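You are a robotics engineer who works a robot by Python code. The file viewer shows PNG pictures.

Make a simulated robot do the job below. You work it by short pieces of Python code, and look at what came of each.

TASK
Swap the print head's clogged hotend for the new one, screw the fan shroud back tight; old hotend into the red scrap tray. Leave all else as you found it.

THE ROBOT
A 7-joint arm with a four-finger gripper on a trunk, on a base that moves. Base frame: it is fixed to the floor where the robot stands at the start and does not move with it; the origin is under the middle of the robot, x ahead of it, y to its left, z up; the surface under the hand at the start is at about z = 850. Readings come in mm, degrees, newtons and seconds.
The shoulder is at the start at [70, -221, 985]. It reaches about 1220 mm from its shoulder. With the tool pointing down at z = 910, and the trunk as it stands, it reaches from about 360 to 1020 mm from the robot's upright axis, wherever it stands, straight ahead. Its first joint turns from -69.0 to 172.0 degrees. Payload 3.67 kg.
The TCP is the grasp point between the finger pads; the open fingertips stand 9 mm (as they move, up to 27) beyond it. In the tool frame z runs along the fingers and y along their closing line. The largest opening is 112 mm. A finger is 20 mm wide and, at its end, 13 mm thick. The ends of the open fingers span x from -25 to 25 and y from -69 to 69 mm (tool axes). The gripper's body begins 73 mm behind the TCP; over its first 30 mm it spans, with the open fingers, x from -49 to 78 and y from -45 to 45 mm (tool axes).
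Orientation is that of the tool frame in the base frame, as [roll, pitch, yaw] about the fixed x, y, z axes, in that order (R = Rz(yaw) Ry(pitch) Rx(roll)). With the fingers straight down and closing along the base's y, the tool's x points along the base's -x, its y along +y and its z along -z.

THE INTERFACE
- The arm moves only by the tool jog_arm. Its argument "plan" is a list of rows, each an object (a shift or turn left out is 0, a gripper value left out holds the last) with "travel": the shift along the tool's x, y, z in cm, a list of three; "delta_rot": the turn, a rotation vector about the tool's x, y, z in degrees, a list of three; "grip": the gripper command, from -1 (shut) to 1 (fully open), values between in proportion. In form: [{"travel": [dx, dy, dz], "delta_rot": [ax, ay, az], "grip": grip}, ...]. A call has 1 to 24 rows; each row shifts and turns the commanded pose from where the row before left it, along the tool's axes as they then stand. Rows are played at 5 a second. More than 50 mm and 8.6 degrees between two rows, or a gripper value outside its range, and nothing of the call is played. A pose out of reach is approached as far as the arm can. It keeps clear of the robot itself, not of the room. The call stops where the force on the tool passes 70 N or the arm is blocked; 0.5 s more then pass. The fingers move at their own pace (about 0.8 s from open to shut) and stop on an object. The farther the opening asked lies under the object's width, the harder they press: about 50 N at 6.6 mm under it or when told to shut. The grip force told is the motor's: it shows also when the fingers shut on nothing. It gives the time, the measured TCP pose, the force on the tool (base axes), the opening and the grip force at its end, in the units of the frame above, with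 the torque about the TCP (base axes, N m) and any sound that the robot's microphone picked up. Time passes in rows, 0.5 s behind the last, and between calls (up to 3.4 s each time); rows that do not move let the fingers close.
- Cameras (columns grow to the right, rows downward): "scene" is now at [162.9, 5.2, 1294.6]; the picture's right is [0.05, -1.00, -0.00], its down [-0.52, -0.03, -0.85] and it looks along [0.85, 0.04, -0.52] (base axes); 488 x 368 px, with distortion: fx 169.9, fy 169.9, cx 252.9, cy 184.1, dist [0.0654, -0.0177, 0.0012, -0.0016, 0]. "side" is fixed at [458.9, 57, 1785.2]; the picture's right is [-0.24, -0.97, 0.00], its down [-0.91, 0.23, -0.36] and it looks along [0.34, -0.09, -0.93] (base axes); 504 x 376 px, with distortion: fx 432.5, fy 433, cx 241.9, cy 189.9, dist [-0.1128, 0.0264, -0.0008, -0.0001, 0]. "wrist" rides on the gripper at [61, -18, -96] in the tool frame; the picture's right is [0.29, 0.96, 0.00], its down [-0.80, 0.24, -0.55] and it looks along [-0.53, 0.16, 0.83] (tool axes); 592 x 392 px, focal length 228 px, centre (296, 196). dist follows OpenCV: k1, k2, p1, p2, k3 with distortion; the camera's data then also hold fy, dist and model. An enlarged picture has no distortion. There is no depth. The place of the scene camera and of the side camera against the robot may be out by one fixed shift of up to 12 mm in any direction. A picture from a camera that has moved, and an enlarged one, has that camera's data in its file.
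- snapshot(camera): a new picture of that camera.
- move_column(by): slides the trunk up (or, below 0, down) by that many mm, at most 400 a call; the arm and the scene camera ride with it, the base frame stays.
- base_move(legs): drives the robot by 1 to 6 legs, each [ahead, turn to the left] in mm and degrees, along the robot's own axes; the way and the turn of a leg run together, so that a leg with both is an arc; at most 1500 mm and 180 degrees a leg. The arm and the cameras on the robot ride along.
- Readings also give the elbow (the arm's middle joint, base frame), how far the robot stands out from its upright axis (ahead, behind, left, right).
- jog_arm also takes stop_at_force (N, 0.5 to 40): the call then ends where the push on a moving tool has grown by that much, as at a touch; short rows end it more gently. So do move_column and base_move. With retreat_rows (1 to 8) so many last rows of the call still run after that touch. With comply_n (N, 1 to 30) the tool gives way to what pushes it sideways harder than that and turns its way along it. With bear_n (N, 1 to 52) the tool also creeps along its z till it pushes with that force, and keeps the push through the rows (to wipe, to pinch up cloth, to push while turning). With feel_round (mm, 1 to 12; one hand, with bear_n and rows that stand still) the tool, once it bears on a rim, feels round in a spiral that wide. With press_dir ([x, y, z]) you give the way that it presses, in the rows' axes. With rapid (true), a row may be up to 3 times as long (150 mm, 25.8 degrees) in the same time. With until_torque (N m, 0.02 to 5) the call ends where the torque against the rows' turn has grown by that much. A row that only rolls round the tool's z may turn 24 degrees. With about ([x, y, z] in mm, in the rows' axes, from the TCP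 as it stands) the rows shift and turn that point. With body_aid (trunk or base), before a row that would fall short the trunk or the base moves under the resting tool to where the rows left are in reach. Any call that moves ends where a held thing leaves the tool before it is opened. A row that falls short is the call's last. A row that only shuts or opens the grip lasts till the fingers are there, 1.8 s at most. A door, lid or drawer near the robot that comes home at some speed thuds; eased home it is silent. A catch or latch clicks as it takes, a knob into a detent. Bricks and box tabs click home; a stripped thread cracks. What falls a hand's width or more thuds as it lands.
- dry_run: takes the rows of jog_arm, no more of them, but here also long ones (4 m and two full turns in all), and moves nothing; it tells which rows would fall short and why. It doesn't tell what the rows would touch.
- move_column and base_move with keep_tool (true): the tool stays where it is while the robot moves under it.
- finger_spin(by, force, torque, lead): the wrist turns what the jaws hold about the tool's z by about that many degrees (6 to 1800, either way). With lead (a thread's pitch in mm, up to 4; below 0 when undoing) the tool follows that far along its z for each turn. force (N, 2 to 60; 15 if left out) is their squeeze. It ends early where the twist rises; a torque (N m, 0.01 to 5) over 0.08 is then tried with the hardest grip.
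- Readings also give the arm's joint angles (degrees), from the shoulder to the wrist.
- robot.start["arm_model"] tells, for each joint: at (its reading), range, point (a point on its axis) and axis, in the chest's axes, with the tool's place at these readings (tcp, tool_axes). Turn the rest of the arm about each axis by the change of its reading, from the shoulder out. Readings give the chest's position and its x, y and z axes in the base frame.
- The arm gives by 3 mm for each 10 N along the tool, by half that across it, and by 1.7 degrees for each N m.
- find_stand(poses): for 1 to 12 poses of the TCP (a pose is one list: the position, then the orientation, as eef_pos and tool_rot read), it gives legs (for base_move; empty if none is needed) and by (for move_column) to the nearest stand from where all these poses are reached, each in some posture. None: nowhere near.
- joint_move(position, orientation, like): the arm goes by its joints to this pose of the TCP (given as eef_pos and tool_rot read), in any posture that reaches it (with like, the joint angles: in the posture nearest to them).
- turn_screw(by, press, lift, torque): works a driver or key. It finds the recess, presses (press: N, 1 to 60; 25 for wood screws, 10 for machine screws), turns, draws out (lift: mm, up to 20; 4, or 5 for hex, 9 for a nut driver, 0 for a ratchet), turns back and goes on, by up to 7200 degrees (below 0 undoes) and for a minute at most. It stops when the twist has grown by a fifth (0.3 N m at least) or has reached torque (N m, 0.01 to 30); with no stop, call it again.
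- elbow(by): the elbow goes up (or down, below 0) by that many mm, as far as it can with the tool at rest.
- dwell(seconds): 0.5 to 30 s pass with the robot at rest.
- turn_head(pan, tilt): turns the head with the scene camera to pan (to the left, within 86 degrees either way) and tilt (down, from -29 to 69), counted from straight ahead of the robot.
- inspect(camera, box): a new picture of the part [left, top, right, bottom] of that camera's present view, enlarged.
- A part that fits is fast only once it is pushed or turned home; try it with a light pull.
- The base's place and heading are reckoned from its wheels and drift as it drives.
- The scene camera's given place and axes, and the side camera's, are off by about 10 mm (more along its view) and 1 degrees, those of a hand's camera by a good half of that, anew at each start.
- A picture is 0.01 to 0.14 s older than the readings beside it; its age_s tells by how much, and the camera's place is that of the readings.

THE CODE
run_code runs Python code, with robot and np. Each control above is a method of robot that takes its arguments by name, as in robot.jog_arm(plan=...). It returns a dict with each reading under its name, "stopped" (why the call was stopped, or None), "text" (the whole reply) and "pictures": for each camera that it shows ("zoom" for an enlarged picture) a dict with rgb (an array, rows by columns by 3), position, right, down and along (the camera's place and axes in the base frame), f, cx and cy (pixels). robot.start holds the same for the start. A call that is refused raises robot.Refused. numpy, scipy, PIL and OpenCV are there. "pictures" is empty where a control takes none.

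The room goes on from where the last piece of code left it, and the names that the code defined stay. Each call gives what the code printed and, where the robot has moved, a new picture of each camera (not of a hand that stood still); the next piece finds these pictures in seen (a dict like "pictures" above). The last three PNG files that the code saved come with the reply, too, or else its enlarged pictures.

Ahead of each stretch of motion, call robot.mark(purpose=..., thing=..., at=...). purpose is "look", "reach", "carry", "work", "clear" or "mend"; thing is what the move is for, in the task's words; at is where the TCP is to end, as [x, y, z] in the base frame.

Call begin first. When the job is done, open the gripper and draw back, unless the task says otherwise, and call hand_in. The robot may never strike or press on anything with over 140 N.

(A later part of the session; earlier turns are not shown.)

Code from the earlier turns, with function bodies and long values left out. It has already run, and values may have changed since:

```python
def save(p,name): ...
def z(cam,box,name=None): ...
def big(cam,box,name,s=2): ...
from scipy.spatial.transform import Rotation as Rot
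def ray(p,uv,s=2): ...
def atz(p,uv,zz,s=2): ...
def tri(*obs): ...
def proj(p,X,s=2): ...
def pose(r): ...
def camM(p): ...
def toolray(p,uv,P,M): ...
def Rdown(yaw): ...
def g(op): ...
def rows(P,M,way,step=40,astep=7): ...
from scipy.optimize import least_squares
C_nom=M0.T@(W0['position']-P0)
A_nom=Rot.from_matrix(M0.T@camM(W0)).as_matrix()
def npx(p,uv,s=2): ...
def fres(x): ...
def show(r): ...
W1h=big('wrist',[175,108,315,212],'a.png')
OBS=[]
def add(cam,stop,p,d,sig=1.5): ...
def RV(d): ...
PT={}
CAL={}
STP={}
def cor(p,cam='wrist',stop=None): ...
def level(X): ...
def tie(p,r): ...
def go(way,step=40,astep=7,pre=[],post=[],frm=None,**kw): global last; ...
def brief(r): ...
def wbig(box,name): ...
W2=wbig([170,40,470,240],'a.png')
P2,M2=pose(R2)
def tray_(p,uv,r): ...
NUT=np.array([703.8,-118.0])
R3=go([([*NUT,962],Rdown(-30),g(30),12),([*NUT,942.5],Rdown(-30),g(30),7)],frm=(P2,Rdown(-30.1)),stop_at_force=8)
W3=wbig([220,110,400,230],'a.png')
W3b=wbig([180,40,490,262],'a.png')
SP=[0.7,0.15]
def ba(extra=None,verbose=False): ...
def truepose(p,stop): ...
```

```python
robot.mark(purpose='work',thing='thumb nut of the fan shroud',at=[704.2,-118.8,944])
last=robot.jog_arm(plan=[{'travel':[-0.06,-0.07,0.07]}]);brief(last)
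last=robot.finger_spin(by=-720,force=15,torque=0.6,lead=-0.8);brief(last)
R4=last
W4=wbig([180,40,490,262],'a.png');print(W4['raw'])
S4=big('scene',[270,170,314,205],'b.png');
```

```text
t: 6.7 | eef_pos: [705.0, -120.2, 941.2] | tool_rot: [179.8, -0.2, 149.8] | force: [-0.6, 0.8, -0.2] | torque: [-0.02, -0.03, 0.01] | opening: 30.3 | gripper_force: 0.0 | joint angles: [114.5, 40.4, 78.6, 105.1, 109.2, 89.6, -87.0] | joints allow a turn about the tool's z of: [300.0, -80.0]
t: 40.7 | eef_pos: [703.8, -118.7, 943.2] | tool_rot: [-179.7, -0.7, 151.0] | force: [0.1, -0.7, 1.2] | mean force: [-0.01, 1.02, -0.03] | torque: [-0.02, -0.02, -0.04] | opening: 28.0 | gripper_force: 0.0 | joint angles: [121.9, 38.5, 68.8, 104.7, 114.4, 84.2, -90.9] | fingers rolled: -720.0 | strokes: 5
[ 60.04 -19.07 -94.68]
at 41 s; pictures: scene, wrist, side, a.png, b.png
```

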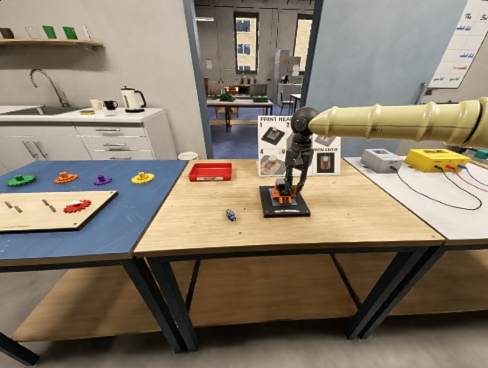

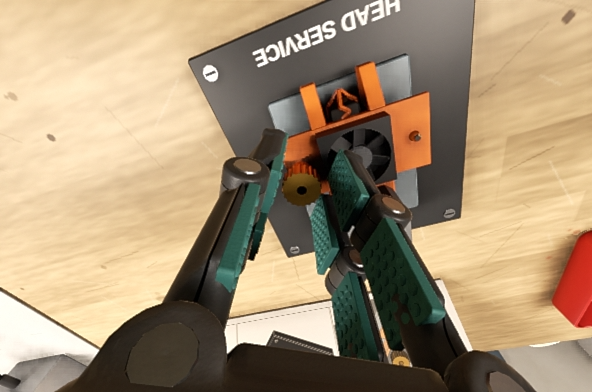

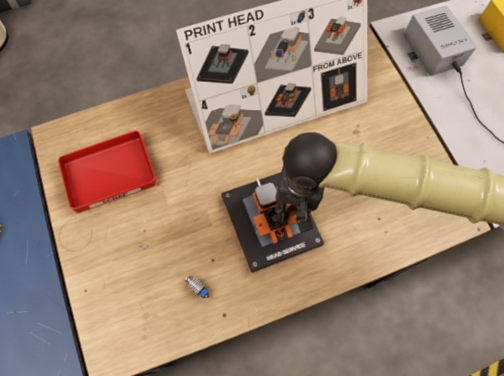

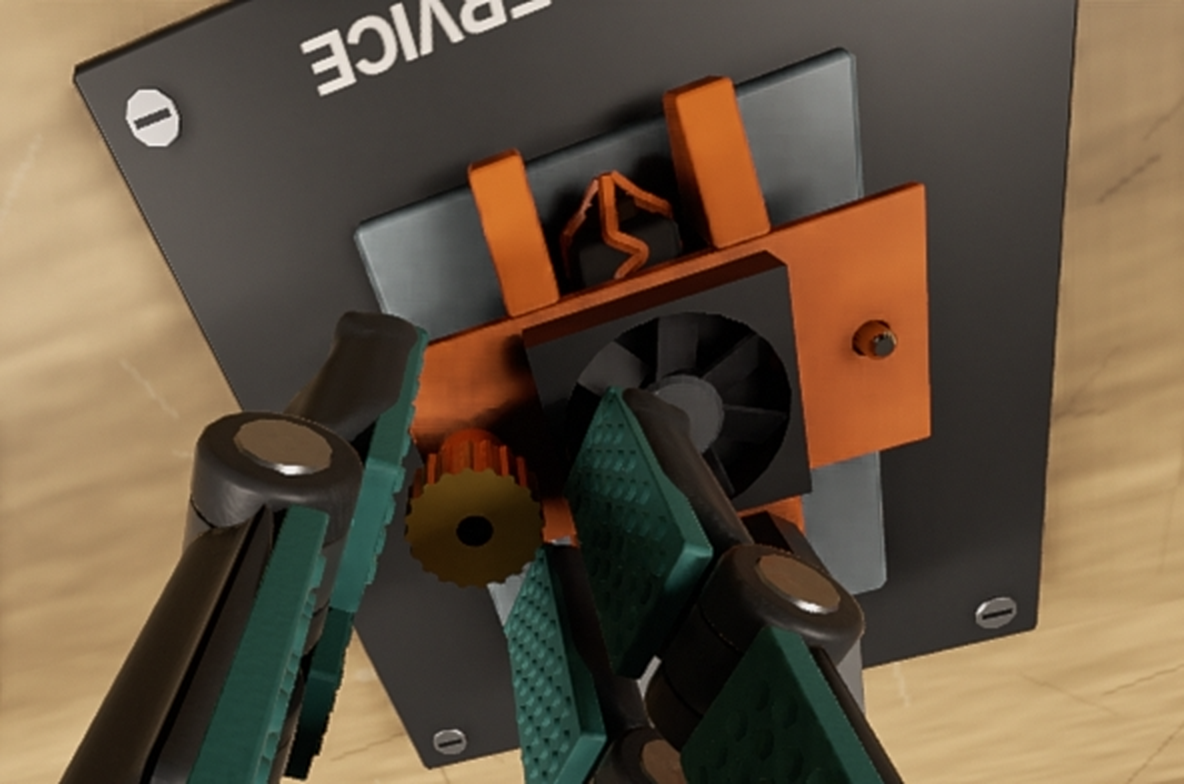

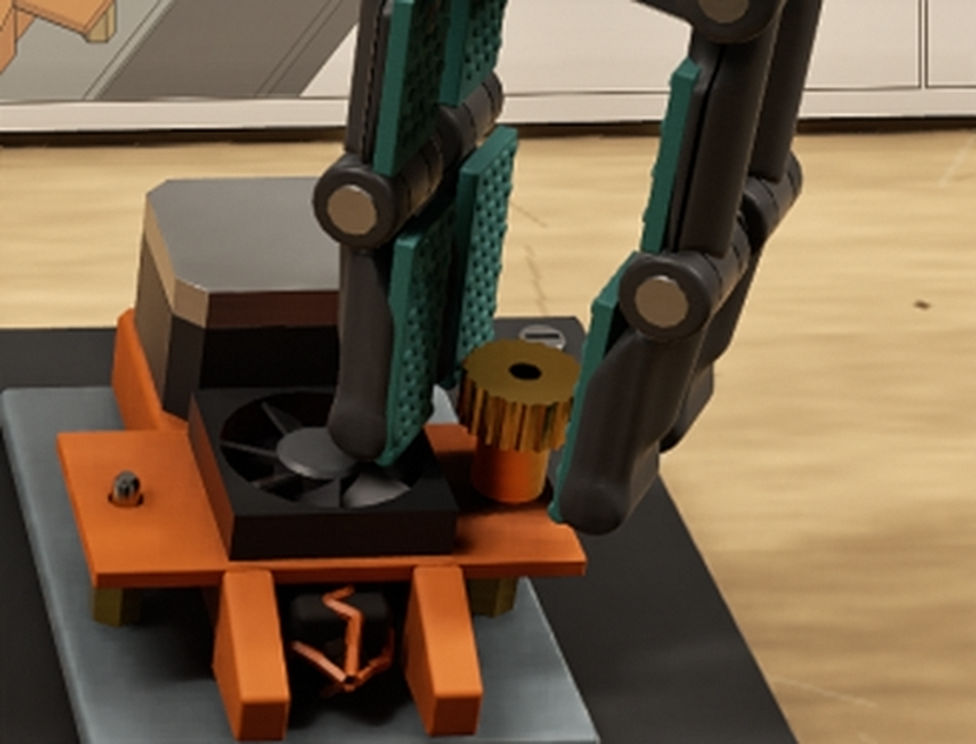

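```python
last=robot.finger_spin(by=-1800,force=15,lead=-0.8);brief(last)
R5=last
W5=wbig([180,40,490,262],'a.png');print(W5['raw'])
S5=big('scene',[270,170,314,205],'b.png');
```

```text
t: 73.8 | eef_pos: [704.5, -118.0, 948.9] | tool_rot: [-179.7, -0.4, -147.9] | force: [0.7, 1.3, -0.9] | torque: [0.01, -0.02, 0.0] | opening: 18.2 | gripper_force: 49.6 | joint angles: [118.4, 39.3, 74.2, 104.7, 111.6, 88.0, -150.3] | fingers rolled: -780.0 | strokes: 5 | stopped: it has come off its thread and is still held
[ 60.42 -17.3  -93.59]
at 74 s; pictures: scene, wrist, side, a.png, b.png
```

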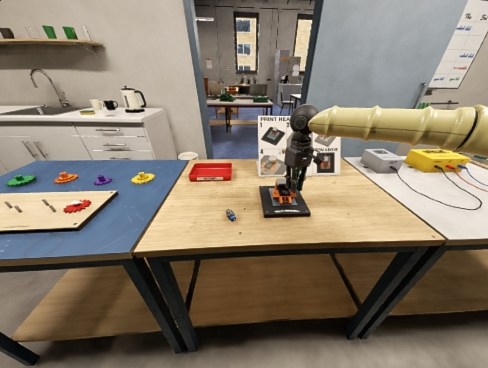

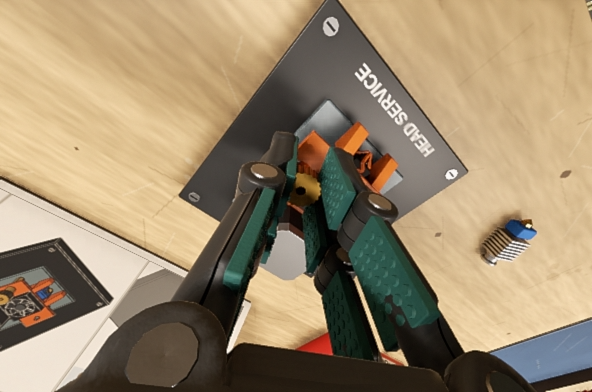

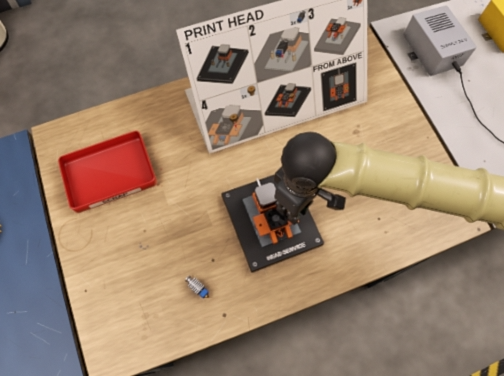

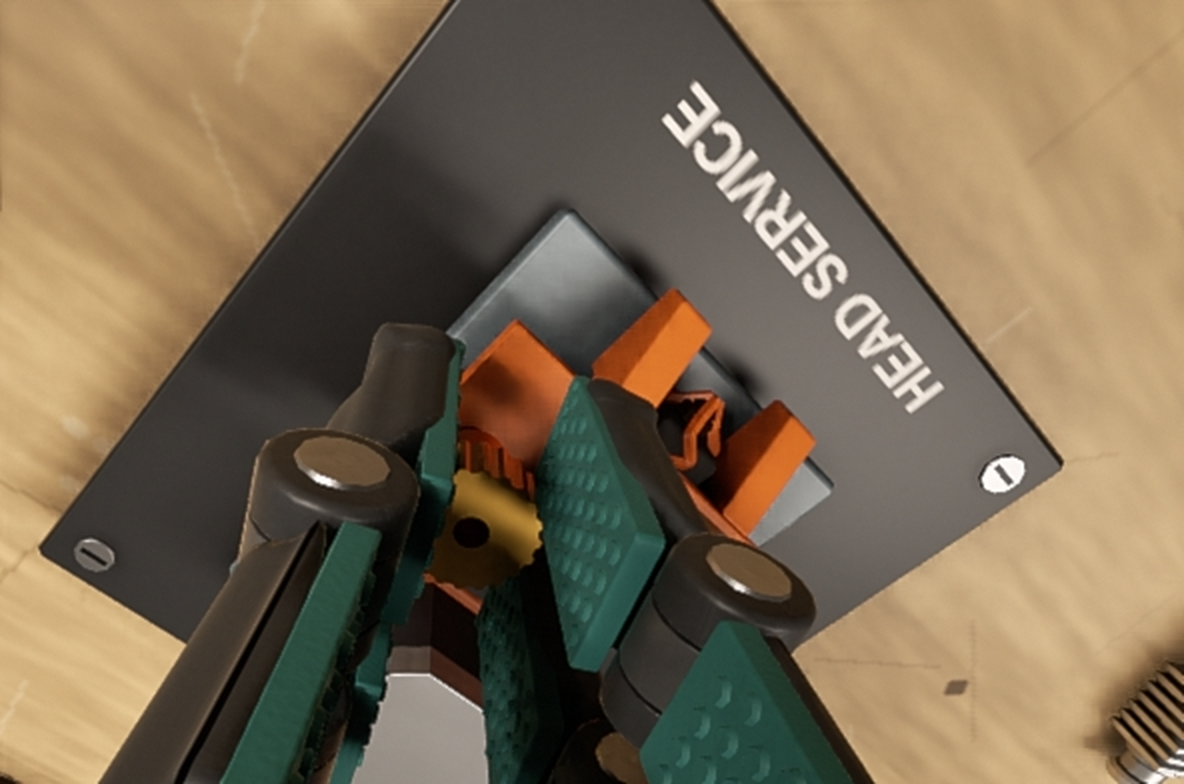

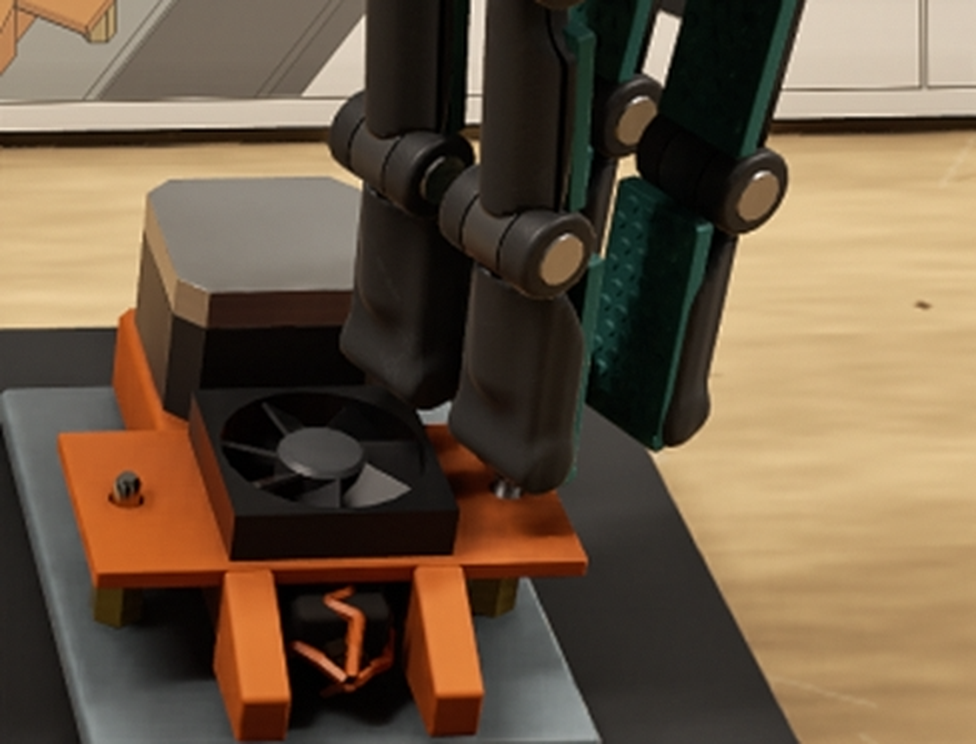

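```python
add('wrist','w5',W5,{'scrBR':(94,555),'scrFL':(1003,473),'spot':(956,687),'shFR':(516,321),'mFR':(429,674)},1.2)
YAW=6.7
NP=np.array([690,-222.])
robot.mark(purpose='carry',thing='thumb nut of the fan shroud',at=[690,-222,890.5])
P,M=pose(last)
go([(P+[0,0,10],M,None,10),(P+[0,0,24],M,None,15),([698,-165,975],Rdown(20)),([691,-212,950],Rdown(YAW+2)),([*NP,920],Rdown(YAW)),([*NP,900],Rdown(YAW),None,12)],step=28)
W6=wbig([180,40,490,262],'a.png');print(W6['raw'])
S6=big('scene',[270,165,340,218],'b.png');
```

```text
t: 76.4 | eef_pos: [691.5, -223.4, 901.4] | tool_rot: [-180.0, 0.0, -173.0] | force: [0.7, -0.4, -0.4] | torque: [-0.01, -0.02, 0.01] | opening: 18.2 | gripper_force: 50.0 | joint angles: [119.7, 49.8, 67.9, 109.7, 108.0, 85.3, -131.5] | joints allow a turn about the tool's z of: [340.0, -40.0]
[ 61.21 -17.67 -95.  ]
at 76 s; pictures: scene, wrist, side, a.png, b.png
```

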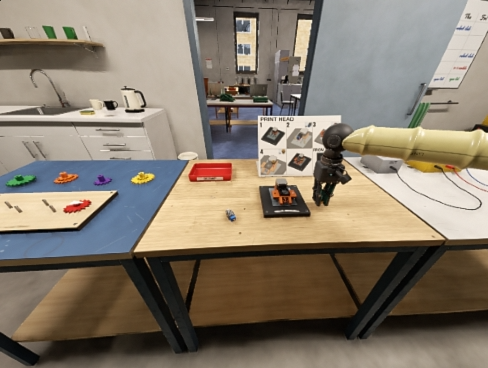

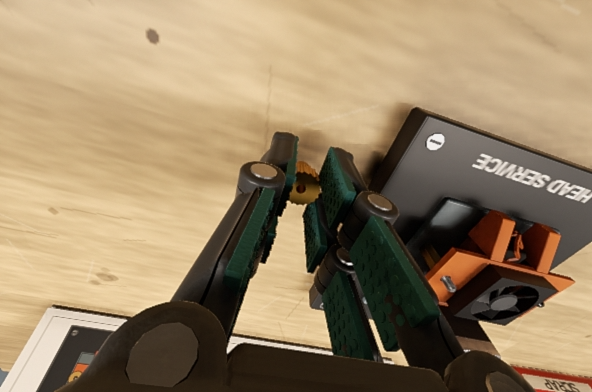

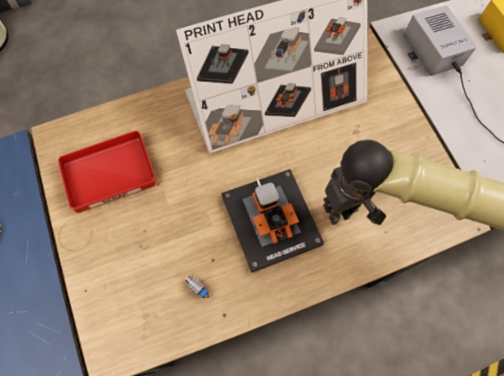

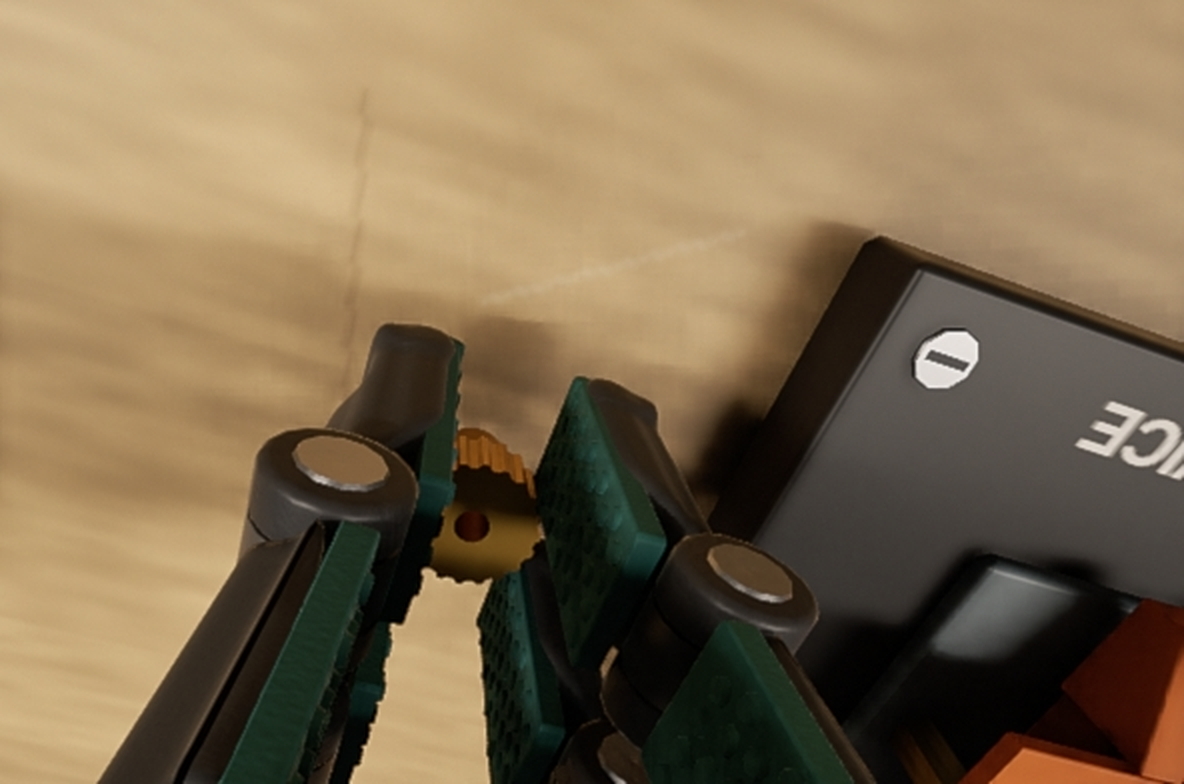

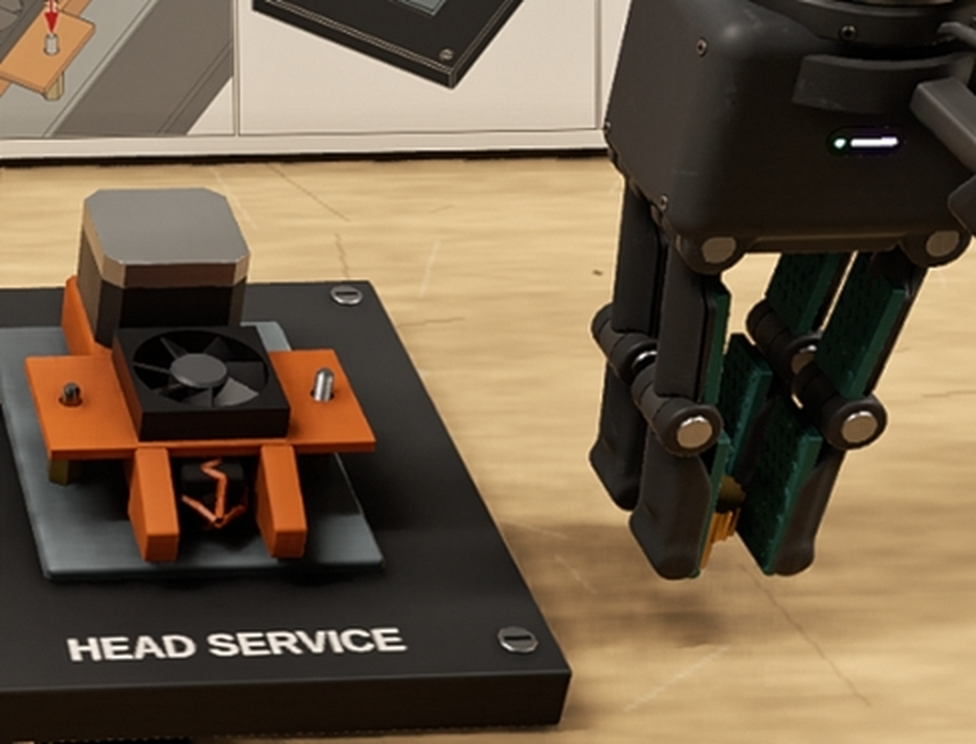

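```python
R6=last
W6n=wbig([258,150,350,212],'a.png')
W6h=wbig([395,190,592,350],'b.png')
S6n=big('scene',[310,188,338,210],'c.png')
for zz in (17,18,19,20):
    o,d=tray_(W6,(472,526),R6);a=o+d*(zz-o[2])/d[2]
    o,d=tray_(W5,(472,533),R5);print(a,o+d*(zz-o[2])/d[2])
```

```text
[ 0.26 -0.05 17.  ] [-0.98  0.34 17.  ]
[-0.33  0.15 18.  ] [-1.58  0.55 18.  ]
[-0.92  0.35 19.  ] [-2.18  0.75 19.  ]
[-1.5   0.56 20.  ] [-2.77  0.96 20.  ]
at 76 s; pictures: a.png, b.png, c.png
```

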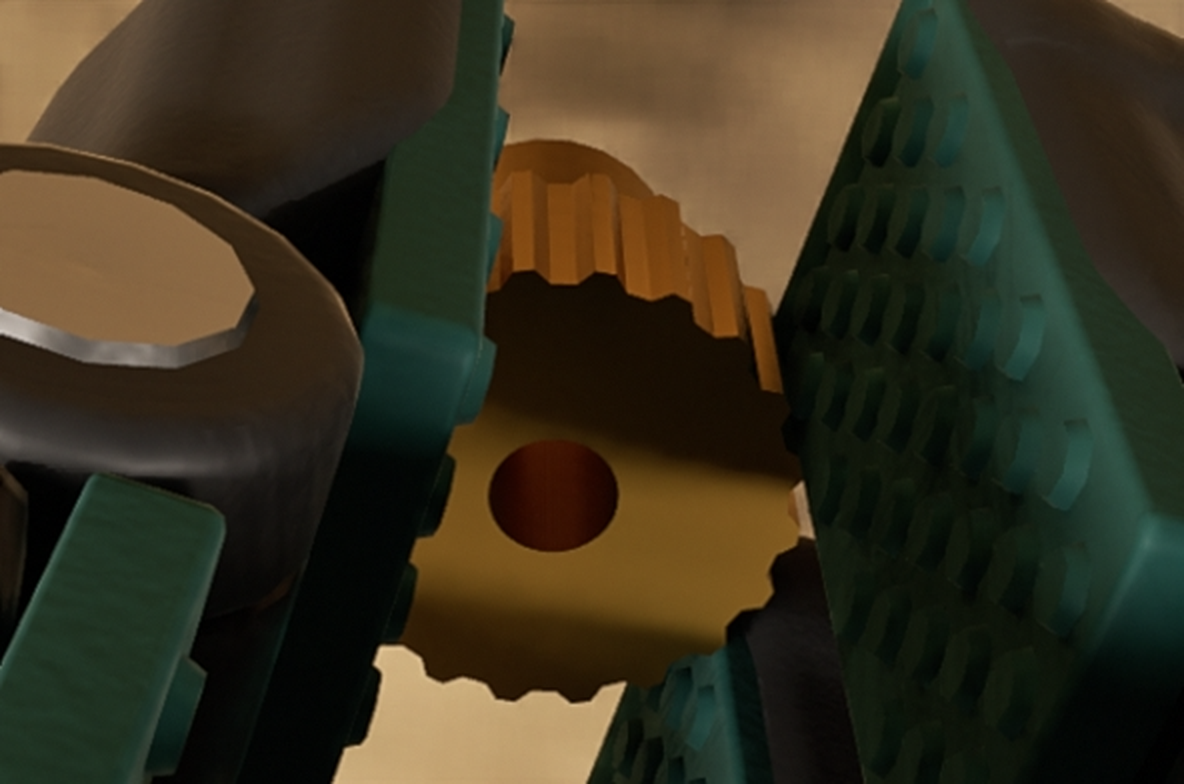

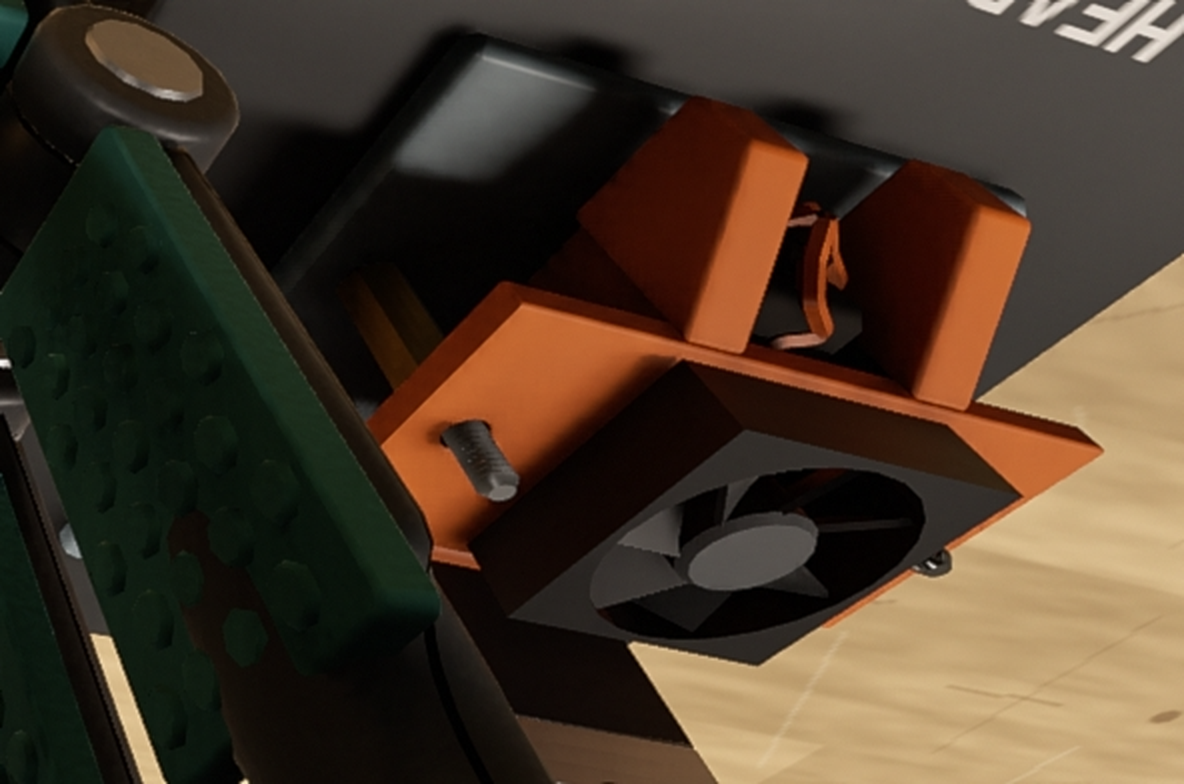

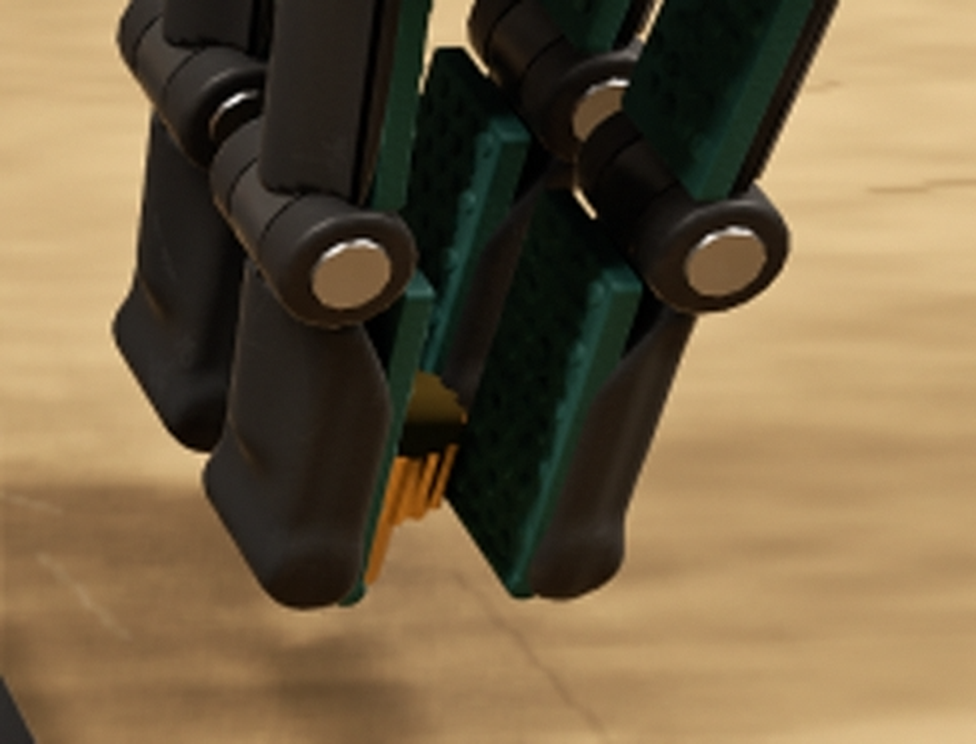

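```python
def tproj(p,X,r):
    P,M=pose(r);return proj(cor(p),P+M@np.array(X,float))
print(tproj(W6n,[6.2,-2.1,41.4],R6),tproj(W6n,[10.4,-3.6,27.4],R6),tproj(W6n,[10.4,-3.6,17.4],R6),tproj(W6n,[0,0,17.4],R6))
add('wrist','w6',W6h,{'stud':(503,492),'shFR':(524,304),'shFL':(1104,450),'fanFR':(744,430),'fanFL':(1022,495),'fanBL':(759,665),'fanBR':(509,617),'fanhub':(752,558)},1.5)
add('wrist','w6',W6,{'scrFR':(946,359)},1.2)
add('scene','s6',S6,{'stud':(325,371),'scrFR':(517,638),'scrBR':(346,294),'fanhub':(202,372),'fanFR':(290,406),'fanFL':(142,410),'mFR':(235,262),'mFL':(126,264)},1.2)
last=robot.jog_arm(plan=[{'travel':[0,0,0.3]}]*2+[{'travel':[0,0,0.1]}]*9,stop_at_force=3);brief(last)
```

```text
[543.5  125.51] [543.64 165.45] [546.68 268.72] [553.72 492.29]
t: 78.5 | eef_pos: [691.8, -222.8, 890.3] | tool_rot: [-179.9, 0.0, -173.0] | force: [0.5, -0.3, -0.6] | torque: [-0.02, 0.02, 0.02] | opening: 18.2 | gripper_force: 49.6 | joint angles: [119.1, 49.9, 67.5, 110.1, 107.3, 84.5, -131.3] | joints allow a turn about the tool's z of: [340.0, -40.0] | stopped in row 8: the force on the tool changed by as much as was asked; the commanded pose now lies on the row's line, as far along as the tool got
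at 78 s; pictures: scene, wrist, side
```

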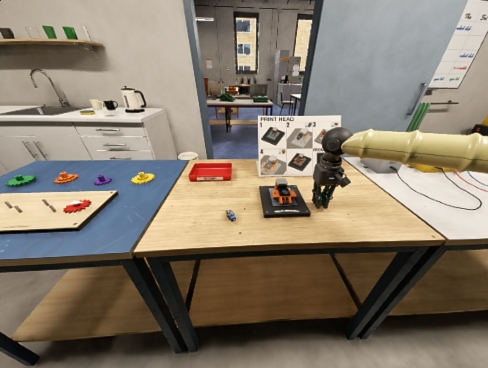

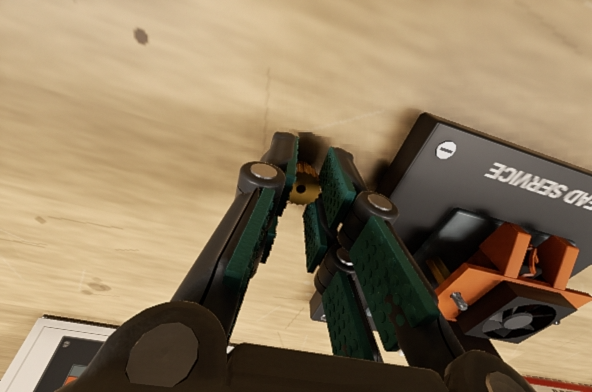

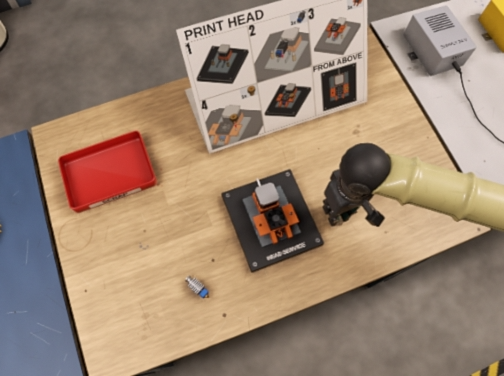

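```python
R7=last; NUTPARK=pose(R7)
W7=wbig([180,40,490,262],'c.png')
ba(level);print({k:PT[k] for k in ('nut','stud','pin','fanhub','fanFL','fanFR','fanBL','fanBR','spot','scrFR','plFR')})
robot.mark(purpose='clear',thing='thumb nut of the fan shroud',at=[691.7,-223,925])
P,M=pose(last)
go([(P+[0,0,14],M,g(34),14),(P+[0,0,35],M,g(40),25)],pre=[{'grip':g(24)},{'grip':g(34)}])
robot.mark(purpose='reach',thing='fan shroud',at=[700,-83.5,928.5])
FAN=(PT['fanFL']+PT['fanFR']+PT['fanBL']+PT['fanBR'])/4
go([([693,-205,955],Rdown(YAW),g(50)),([696,-165,972],Rdown(YAW)),([699,-110,972],Rdown(YAW)),([FAN[0],FAN[1],958],Rdown(YAW))],step=35)
R8=last
W8=wbig([180,40,490,262],'a.png');print(W8['raw'])
S8=big('scene',[262,165,340,222],'b.png');
```

```text
rms 0.681993615952072 [('fanBL', 'd', array([ 0.16, -2.75])), ('fanBR', 'w2', array([ 1.71, -2.76])), ('fanhub', 's6', array([-2.01, -2.71]))]
wrist cal [-2.25 -5.18  3.12  0.35 -0.24 -0.33] tool [ 1.82 -2.88  5.48] [24.84  4.98 56.04  8.88]
{'s0': array([ 0.1 , -0.15,  0.33, -0.02, -0.  , -0.02]), 'w0': array([ 0.21,  0.09, -0.07, -0.06,  0.05,  0.07]), 'w1': array([-0.28, -0.23,  0.25, -0.  ,  0.04,  0.09]), 'w2': array([-0.81,  0.6 ,  0.64, -0.02, -0.01, -0.06]), 'w3': array([ 0.53,  0.5 , -2.35, -0.06,  0.06, -0.11]), 's6': array([-0.12,  0.19, -0.33,  0.  ,  0.01,  0.01]), 'w5': array([ 0.08, -0.1 ,  0.17,  0.05, -0.05, -0.01]), 'w6': array([ 0.44, -0.56,  0.38,  0.06, -0.04, -0.04])}
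{'nut': array([ 704.17, -118.92,  925.09]), 'stud': array([ 704.28, -118.84,  908.7 ]), 'pin': array([695.92, -49.11, 905.39]), 'fanhub': array([700.04, -83.89, 910.52]), 'fanFL': array([678.06, -66.4 , 910.72]), 'fanFR': array([ 682.76, -106.19,  910.75]), 'fanBL': array([717.74, -61.75, 910.82]), 'fanBR': array([ 722.45, -101.83,  911.04]), 'spot': array([659.01,  64.8 , 848.36]), 'scrFR': array([ 640.85, -164.9 ,  869.96]), 'plFR': array([ 667.51, -134.13,  873.49])}
t: 80.0 | eef_pos: [690.8, -222.8, 924.8] | tool_rot: [-180.0, -0.1, -173.0] | force: [0.1, 0.0, 0.1] | torque: [0.0, 0.03, -0.03] | opening: 40.3 | gripper_force: 0.0 | joint angles: [121.3, 49.6, 68.5, 109.0, 109.6, 86.9, -132.0] | joints allow a turn about the tool's z of: [340.0, -40.0]
t: 81.9 | eef_pos: [699.9, -83.0, 958.5] | tool_rot: [-179.9, -0.2, -173.5] | force: [-0.1, -0.2, -0.3] | torque: [0.05, -0.03, 0.01] | opening: 50.4 | gripper_force: 0.0 | joint angles: [121.4, 35.5, 71.4, 104.0, 114.7, 85.2, -123.3] | joints allow a turn about the tool's z of: [330.0, -50.0]
[ 61.58 -18.35 -94.55]
at 82 s; pictures: scene, wrist, side, c.png, a.png, b.png
```

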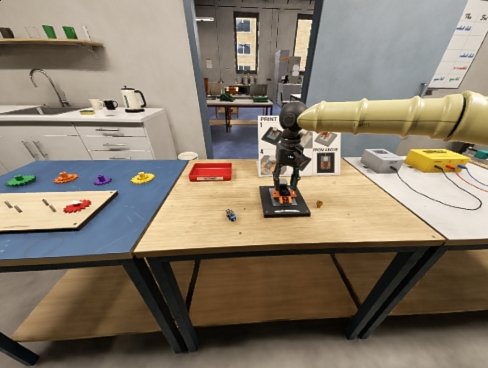

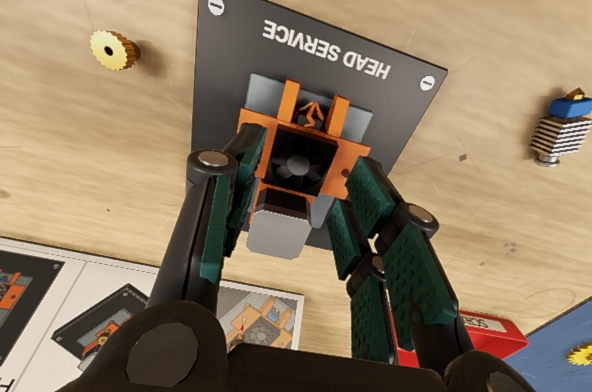

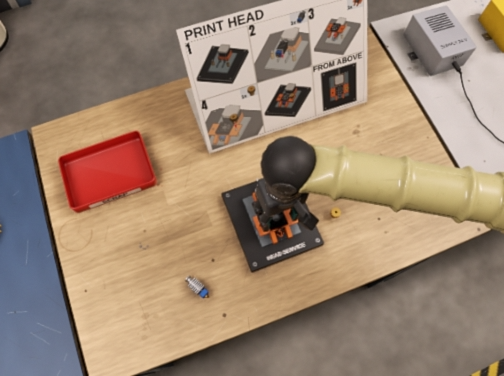

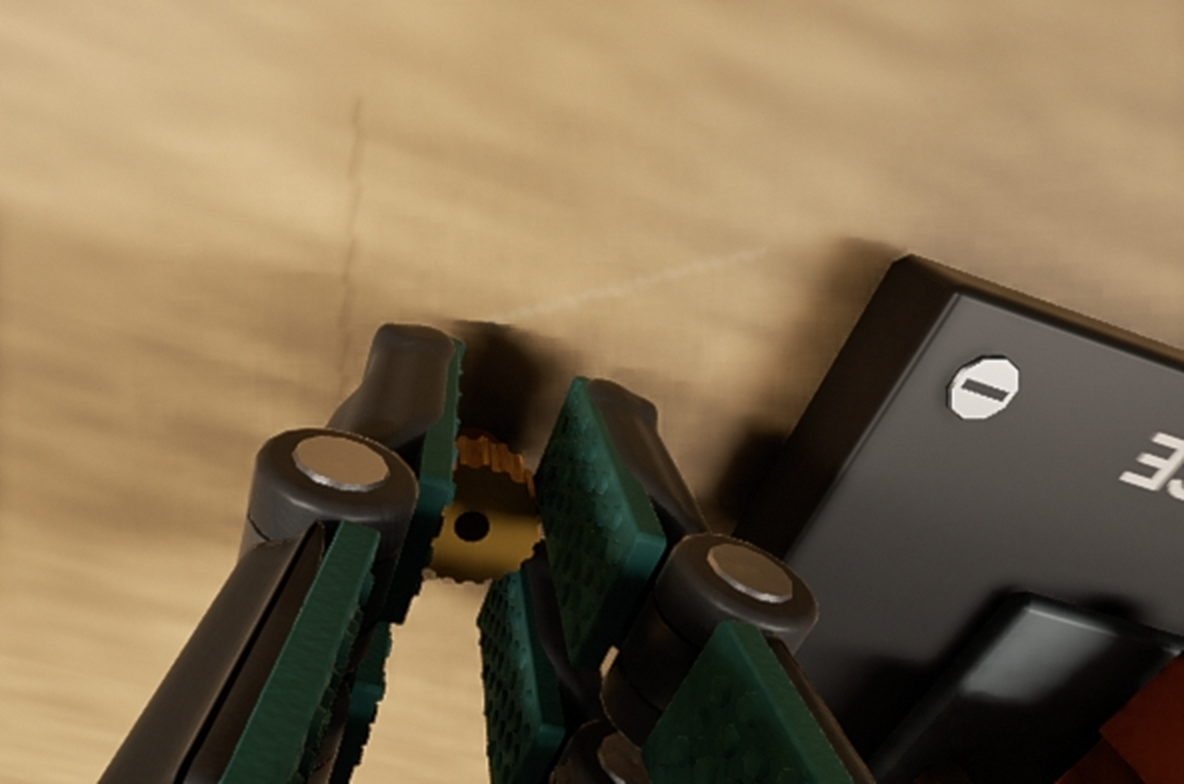

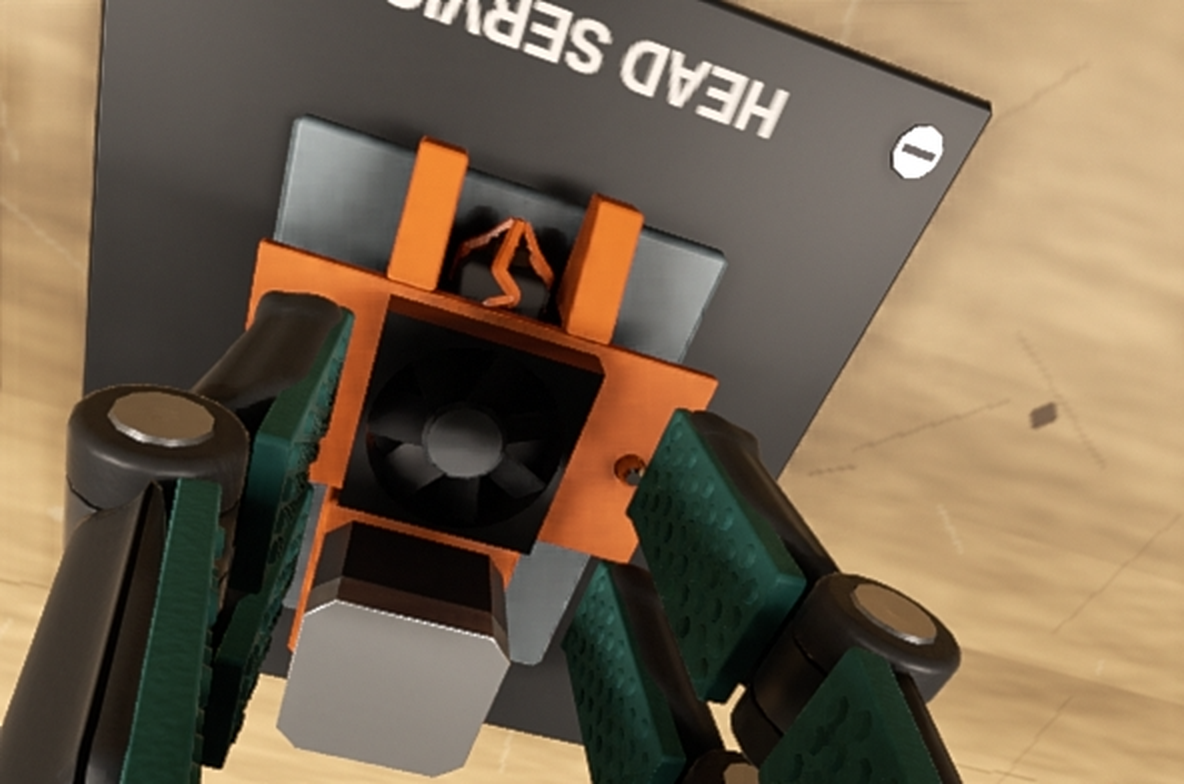

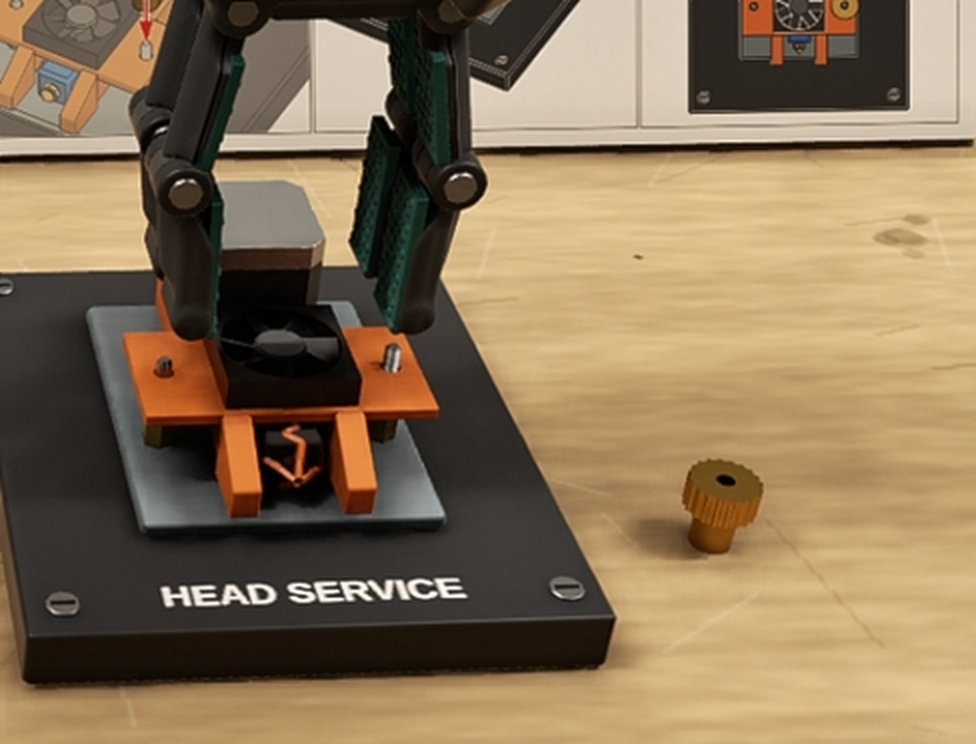

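```python
def locate(r,*obs):
    """true tool pose in the map's frame from known points"""
    P,M=pose(r);C=C_nom+A_nom@CAL['wrist'][:3];A=A_nom@RV(CAL['wrist'][3:])
    def res(x):
        Q=P+x[:3];N=RV(x[3:])@M;o=[]
        for p,d in obs:
            for k,uv in d.items():
                q=A.T@(N.T@(PT[k]-Q)-C);o+=list((q[:2]/q[2]-npx(p,uv))*2*p['f']/1.2)
        return np.r_[o,x[:3]/1.0,x[3:]/.12]
    s=least_squares(res,np.zeros(6),loss='soft_l1',f_scale=1.5)
    Q=P+s.x[:3];N=RV(s.x[3:])@M
    print('located',Q,Rot.from_matrix(N).as_euler('xyz',degrees=True),'d',s.x,'rms',np.sqrt((s.fun[:-6]**2).mean()).round(2))
    return Q,N
o8={'scrFL':(917,152),'spot':(1043,414),'shFR':(260,241),'shFL':(718,382),'fanFL':(604,375),'fanFR':(387,310),'fanBL':(530,555),'fanBR':(338,505),'fanhub':(464,443),'mFR':(337,600),'mFL':(493,637),'mR1':(306,614),'mL1':(508,661),'mBL':(432,777)}
add('wrist','w8',W8,o8,1.2)
T8=locate(R8,(W8,o8))
print(T8[1].T@(FAN-T8[0]),T8[1].T@(PT['stud']-T8[0]),T8[1].T@(PT['pin']-T8[0]))
for a,b in (('stud','pin'),('scrFR','scrFL'),('fanFR','fanFL'),('fanBR','fanBL')):
    d=PT[b]-PT[a];print(np.degrees(np.arctan2(-d[0],d[1])),np.linalg.norm(d[:2]))
W8n=wbig([60,15,170,88],'a.png');W8h=wbig([440,75,592,180],'b.png')
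```

```text
located [700.24 -82.86 957.21] [-179.76   -0.12 -173.54] d [ 0.34  0.14 -1.29 -0.13 -0.09 -0.04] rms 1.18
[ 0.02 -0.98 46.38] [ -0.08 -36.    48.66] [ 0.38 34.23 51.67]
6.841296171243238 70.2242015174064
6.554359379040315 146.48555390295544
6.741703190667201 40.05935214144447
6.698916146634676 40.352426250411696
at 82 s; pictures: a.png, b.png
```

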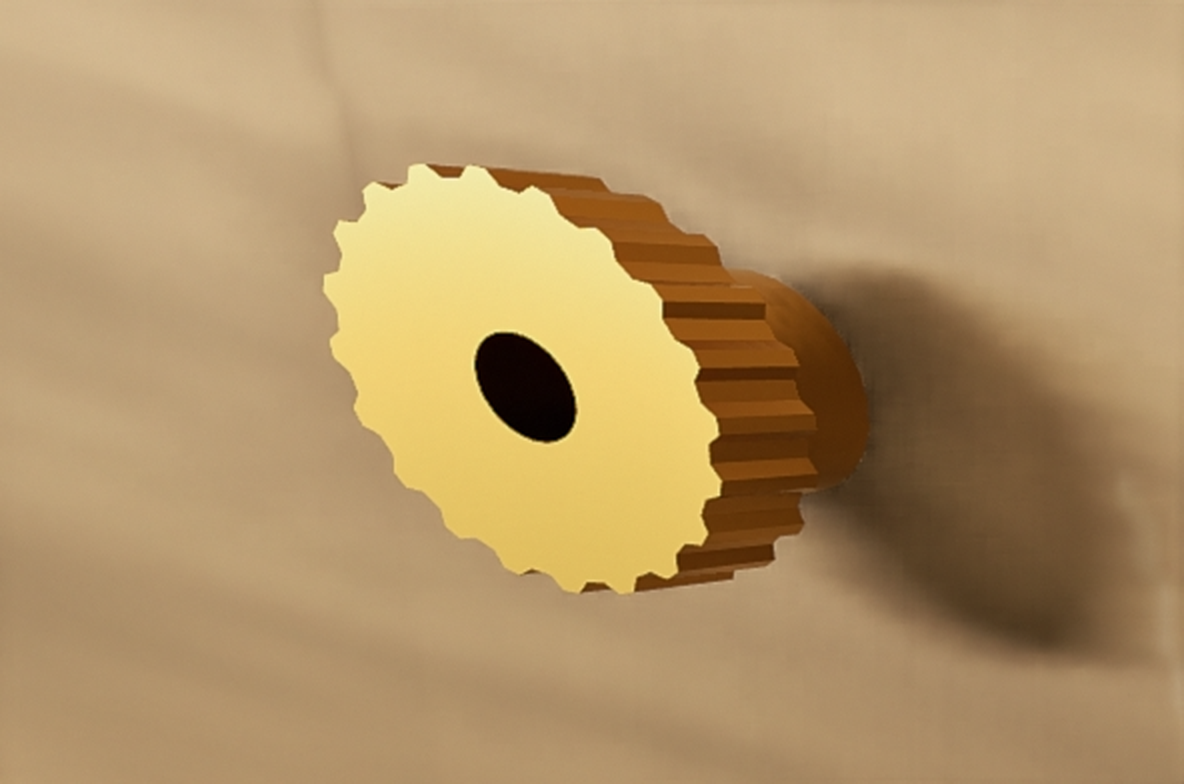

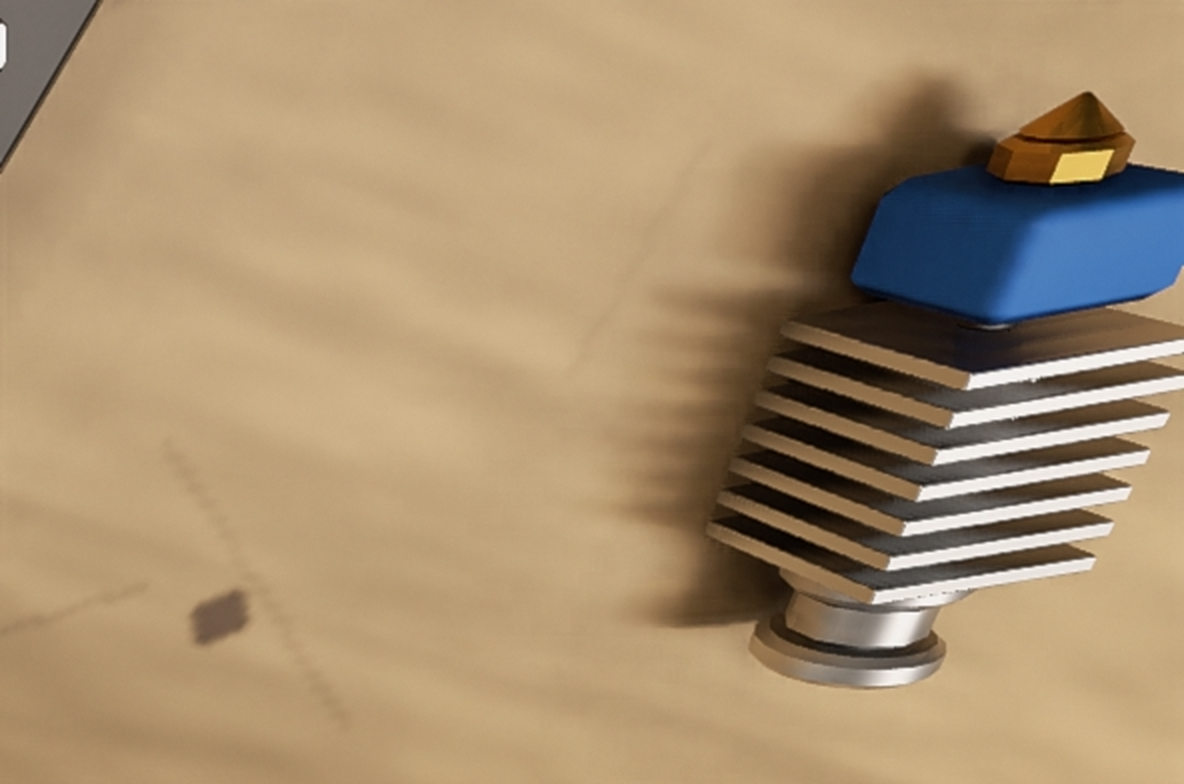

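```python
add('wrist','w8',W8h,{'hFR':(972,374),'hBR':(872,603),'hBL':(1091,570)},1.5)
go([([FAN[0],FAN[1],942],Rdown(YAW),g(47),8),([FAN[0],FAN[1],928.5],Rdown(YAW),None,5)],frm=T8,stop_at_force=6)
if not last['stopped']:
    last=robot.jog_arm(plan=[{'grip':g(35)},{},{}]);brief(last)
R9=last
W9=wbig([180,40,490,262],'a.png');print(W9['raw'])
S9=big('scene',[262,170,310,208],'b.png');
```

```text
t: 83.6 | eef_pos: [699.8, -85.9, 930.2] | tool_rot: [179.9, 0.1, -173.2] | force: [-0.4, 0.0, 0.7] | torque: [-0.03, -0.02, 0.07] | opening: 47.0 | gripper_force: 0.0 | joint angles: [119.9, 36.0, 70.5, 105.3, 112.8, 82.8, -123.0] | joints allow a turn about the tool's z of: [330.0, -50.0]
t: 84.8 | eef_pos: [700.5, -84.5, 930.0] | tool_rot: [180.0, 0.1, -173.2] | force: [0.0, 1.1, 3.3] | mean force: [-0.38, 1.2, 2.66] | torque: [-0.04, 0.01, 0.01] | opening: 40.0 | gripper_force: 28.9 | joint angles: [120.0, 36.0, 70.4, 105.3, 112.8, 83.0, -123.0] | joints allow a turn about the tool's z of: [330.0, -50.0]
[ 59.6  -17.25 -95.7 ]
at 85 s; pictures: scene, wrist, side, a.png, b.png
```

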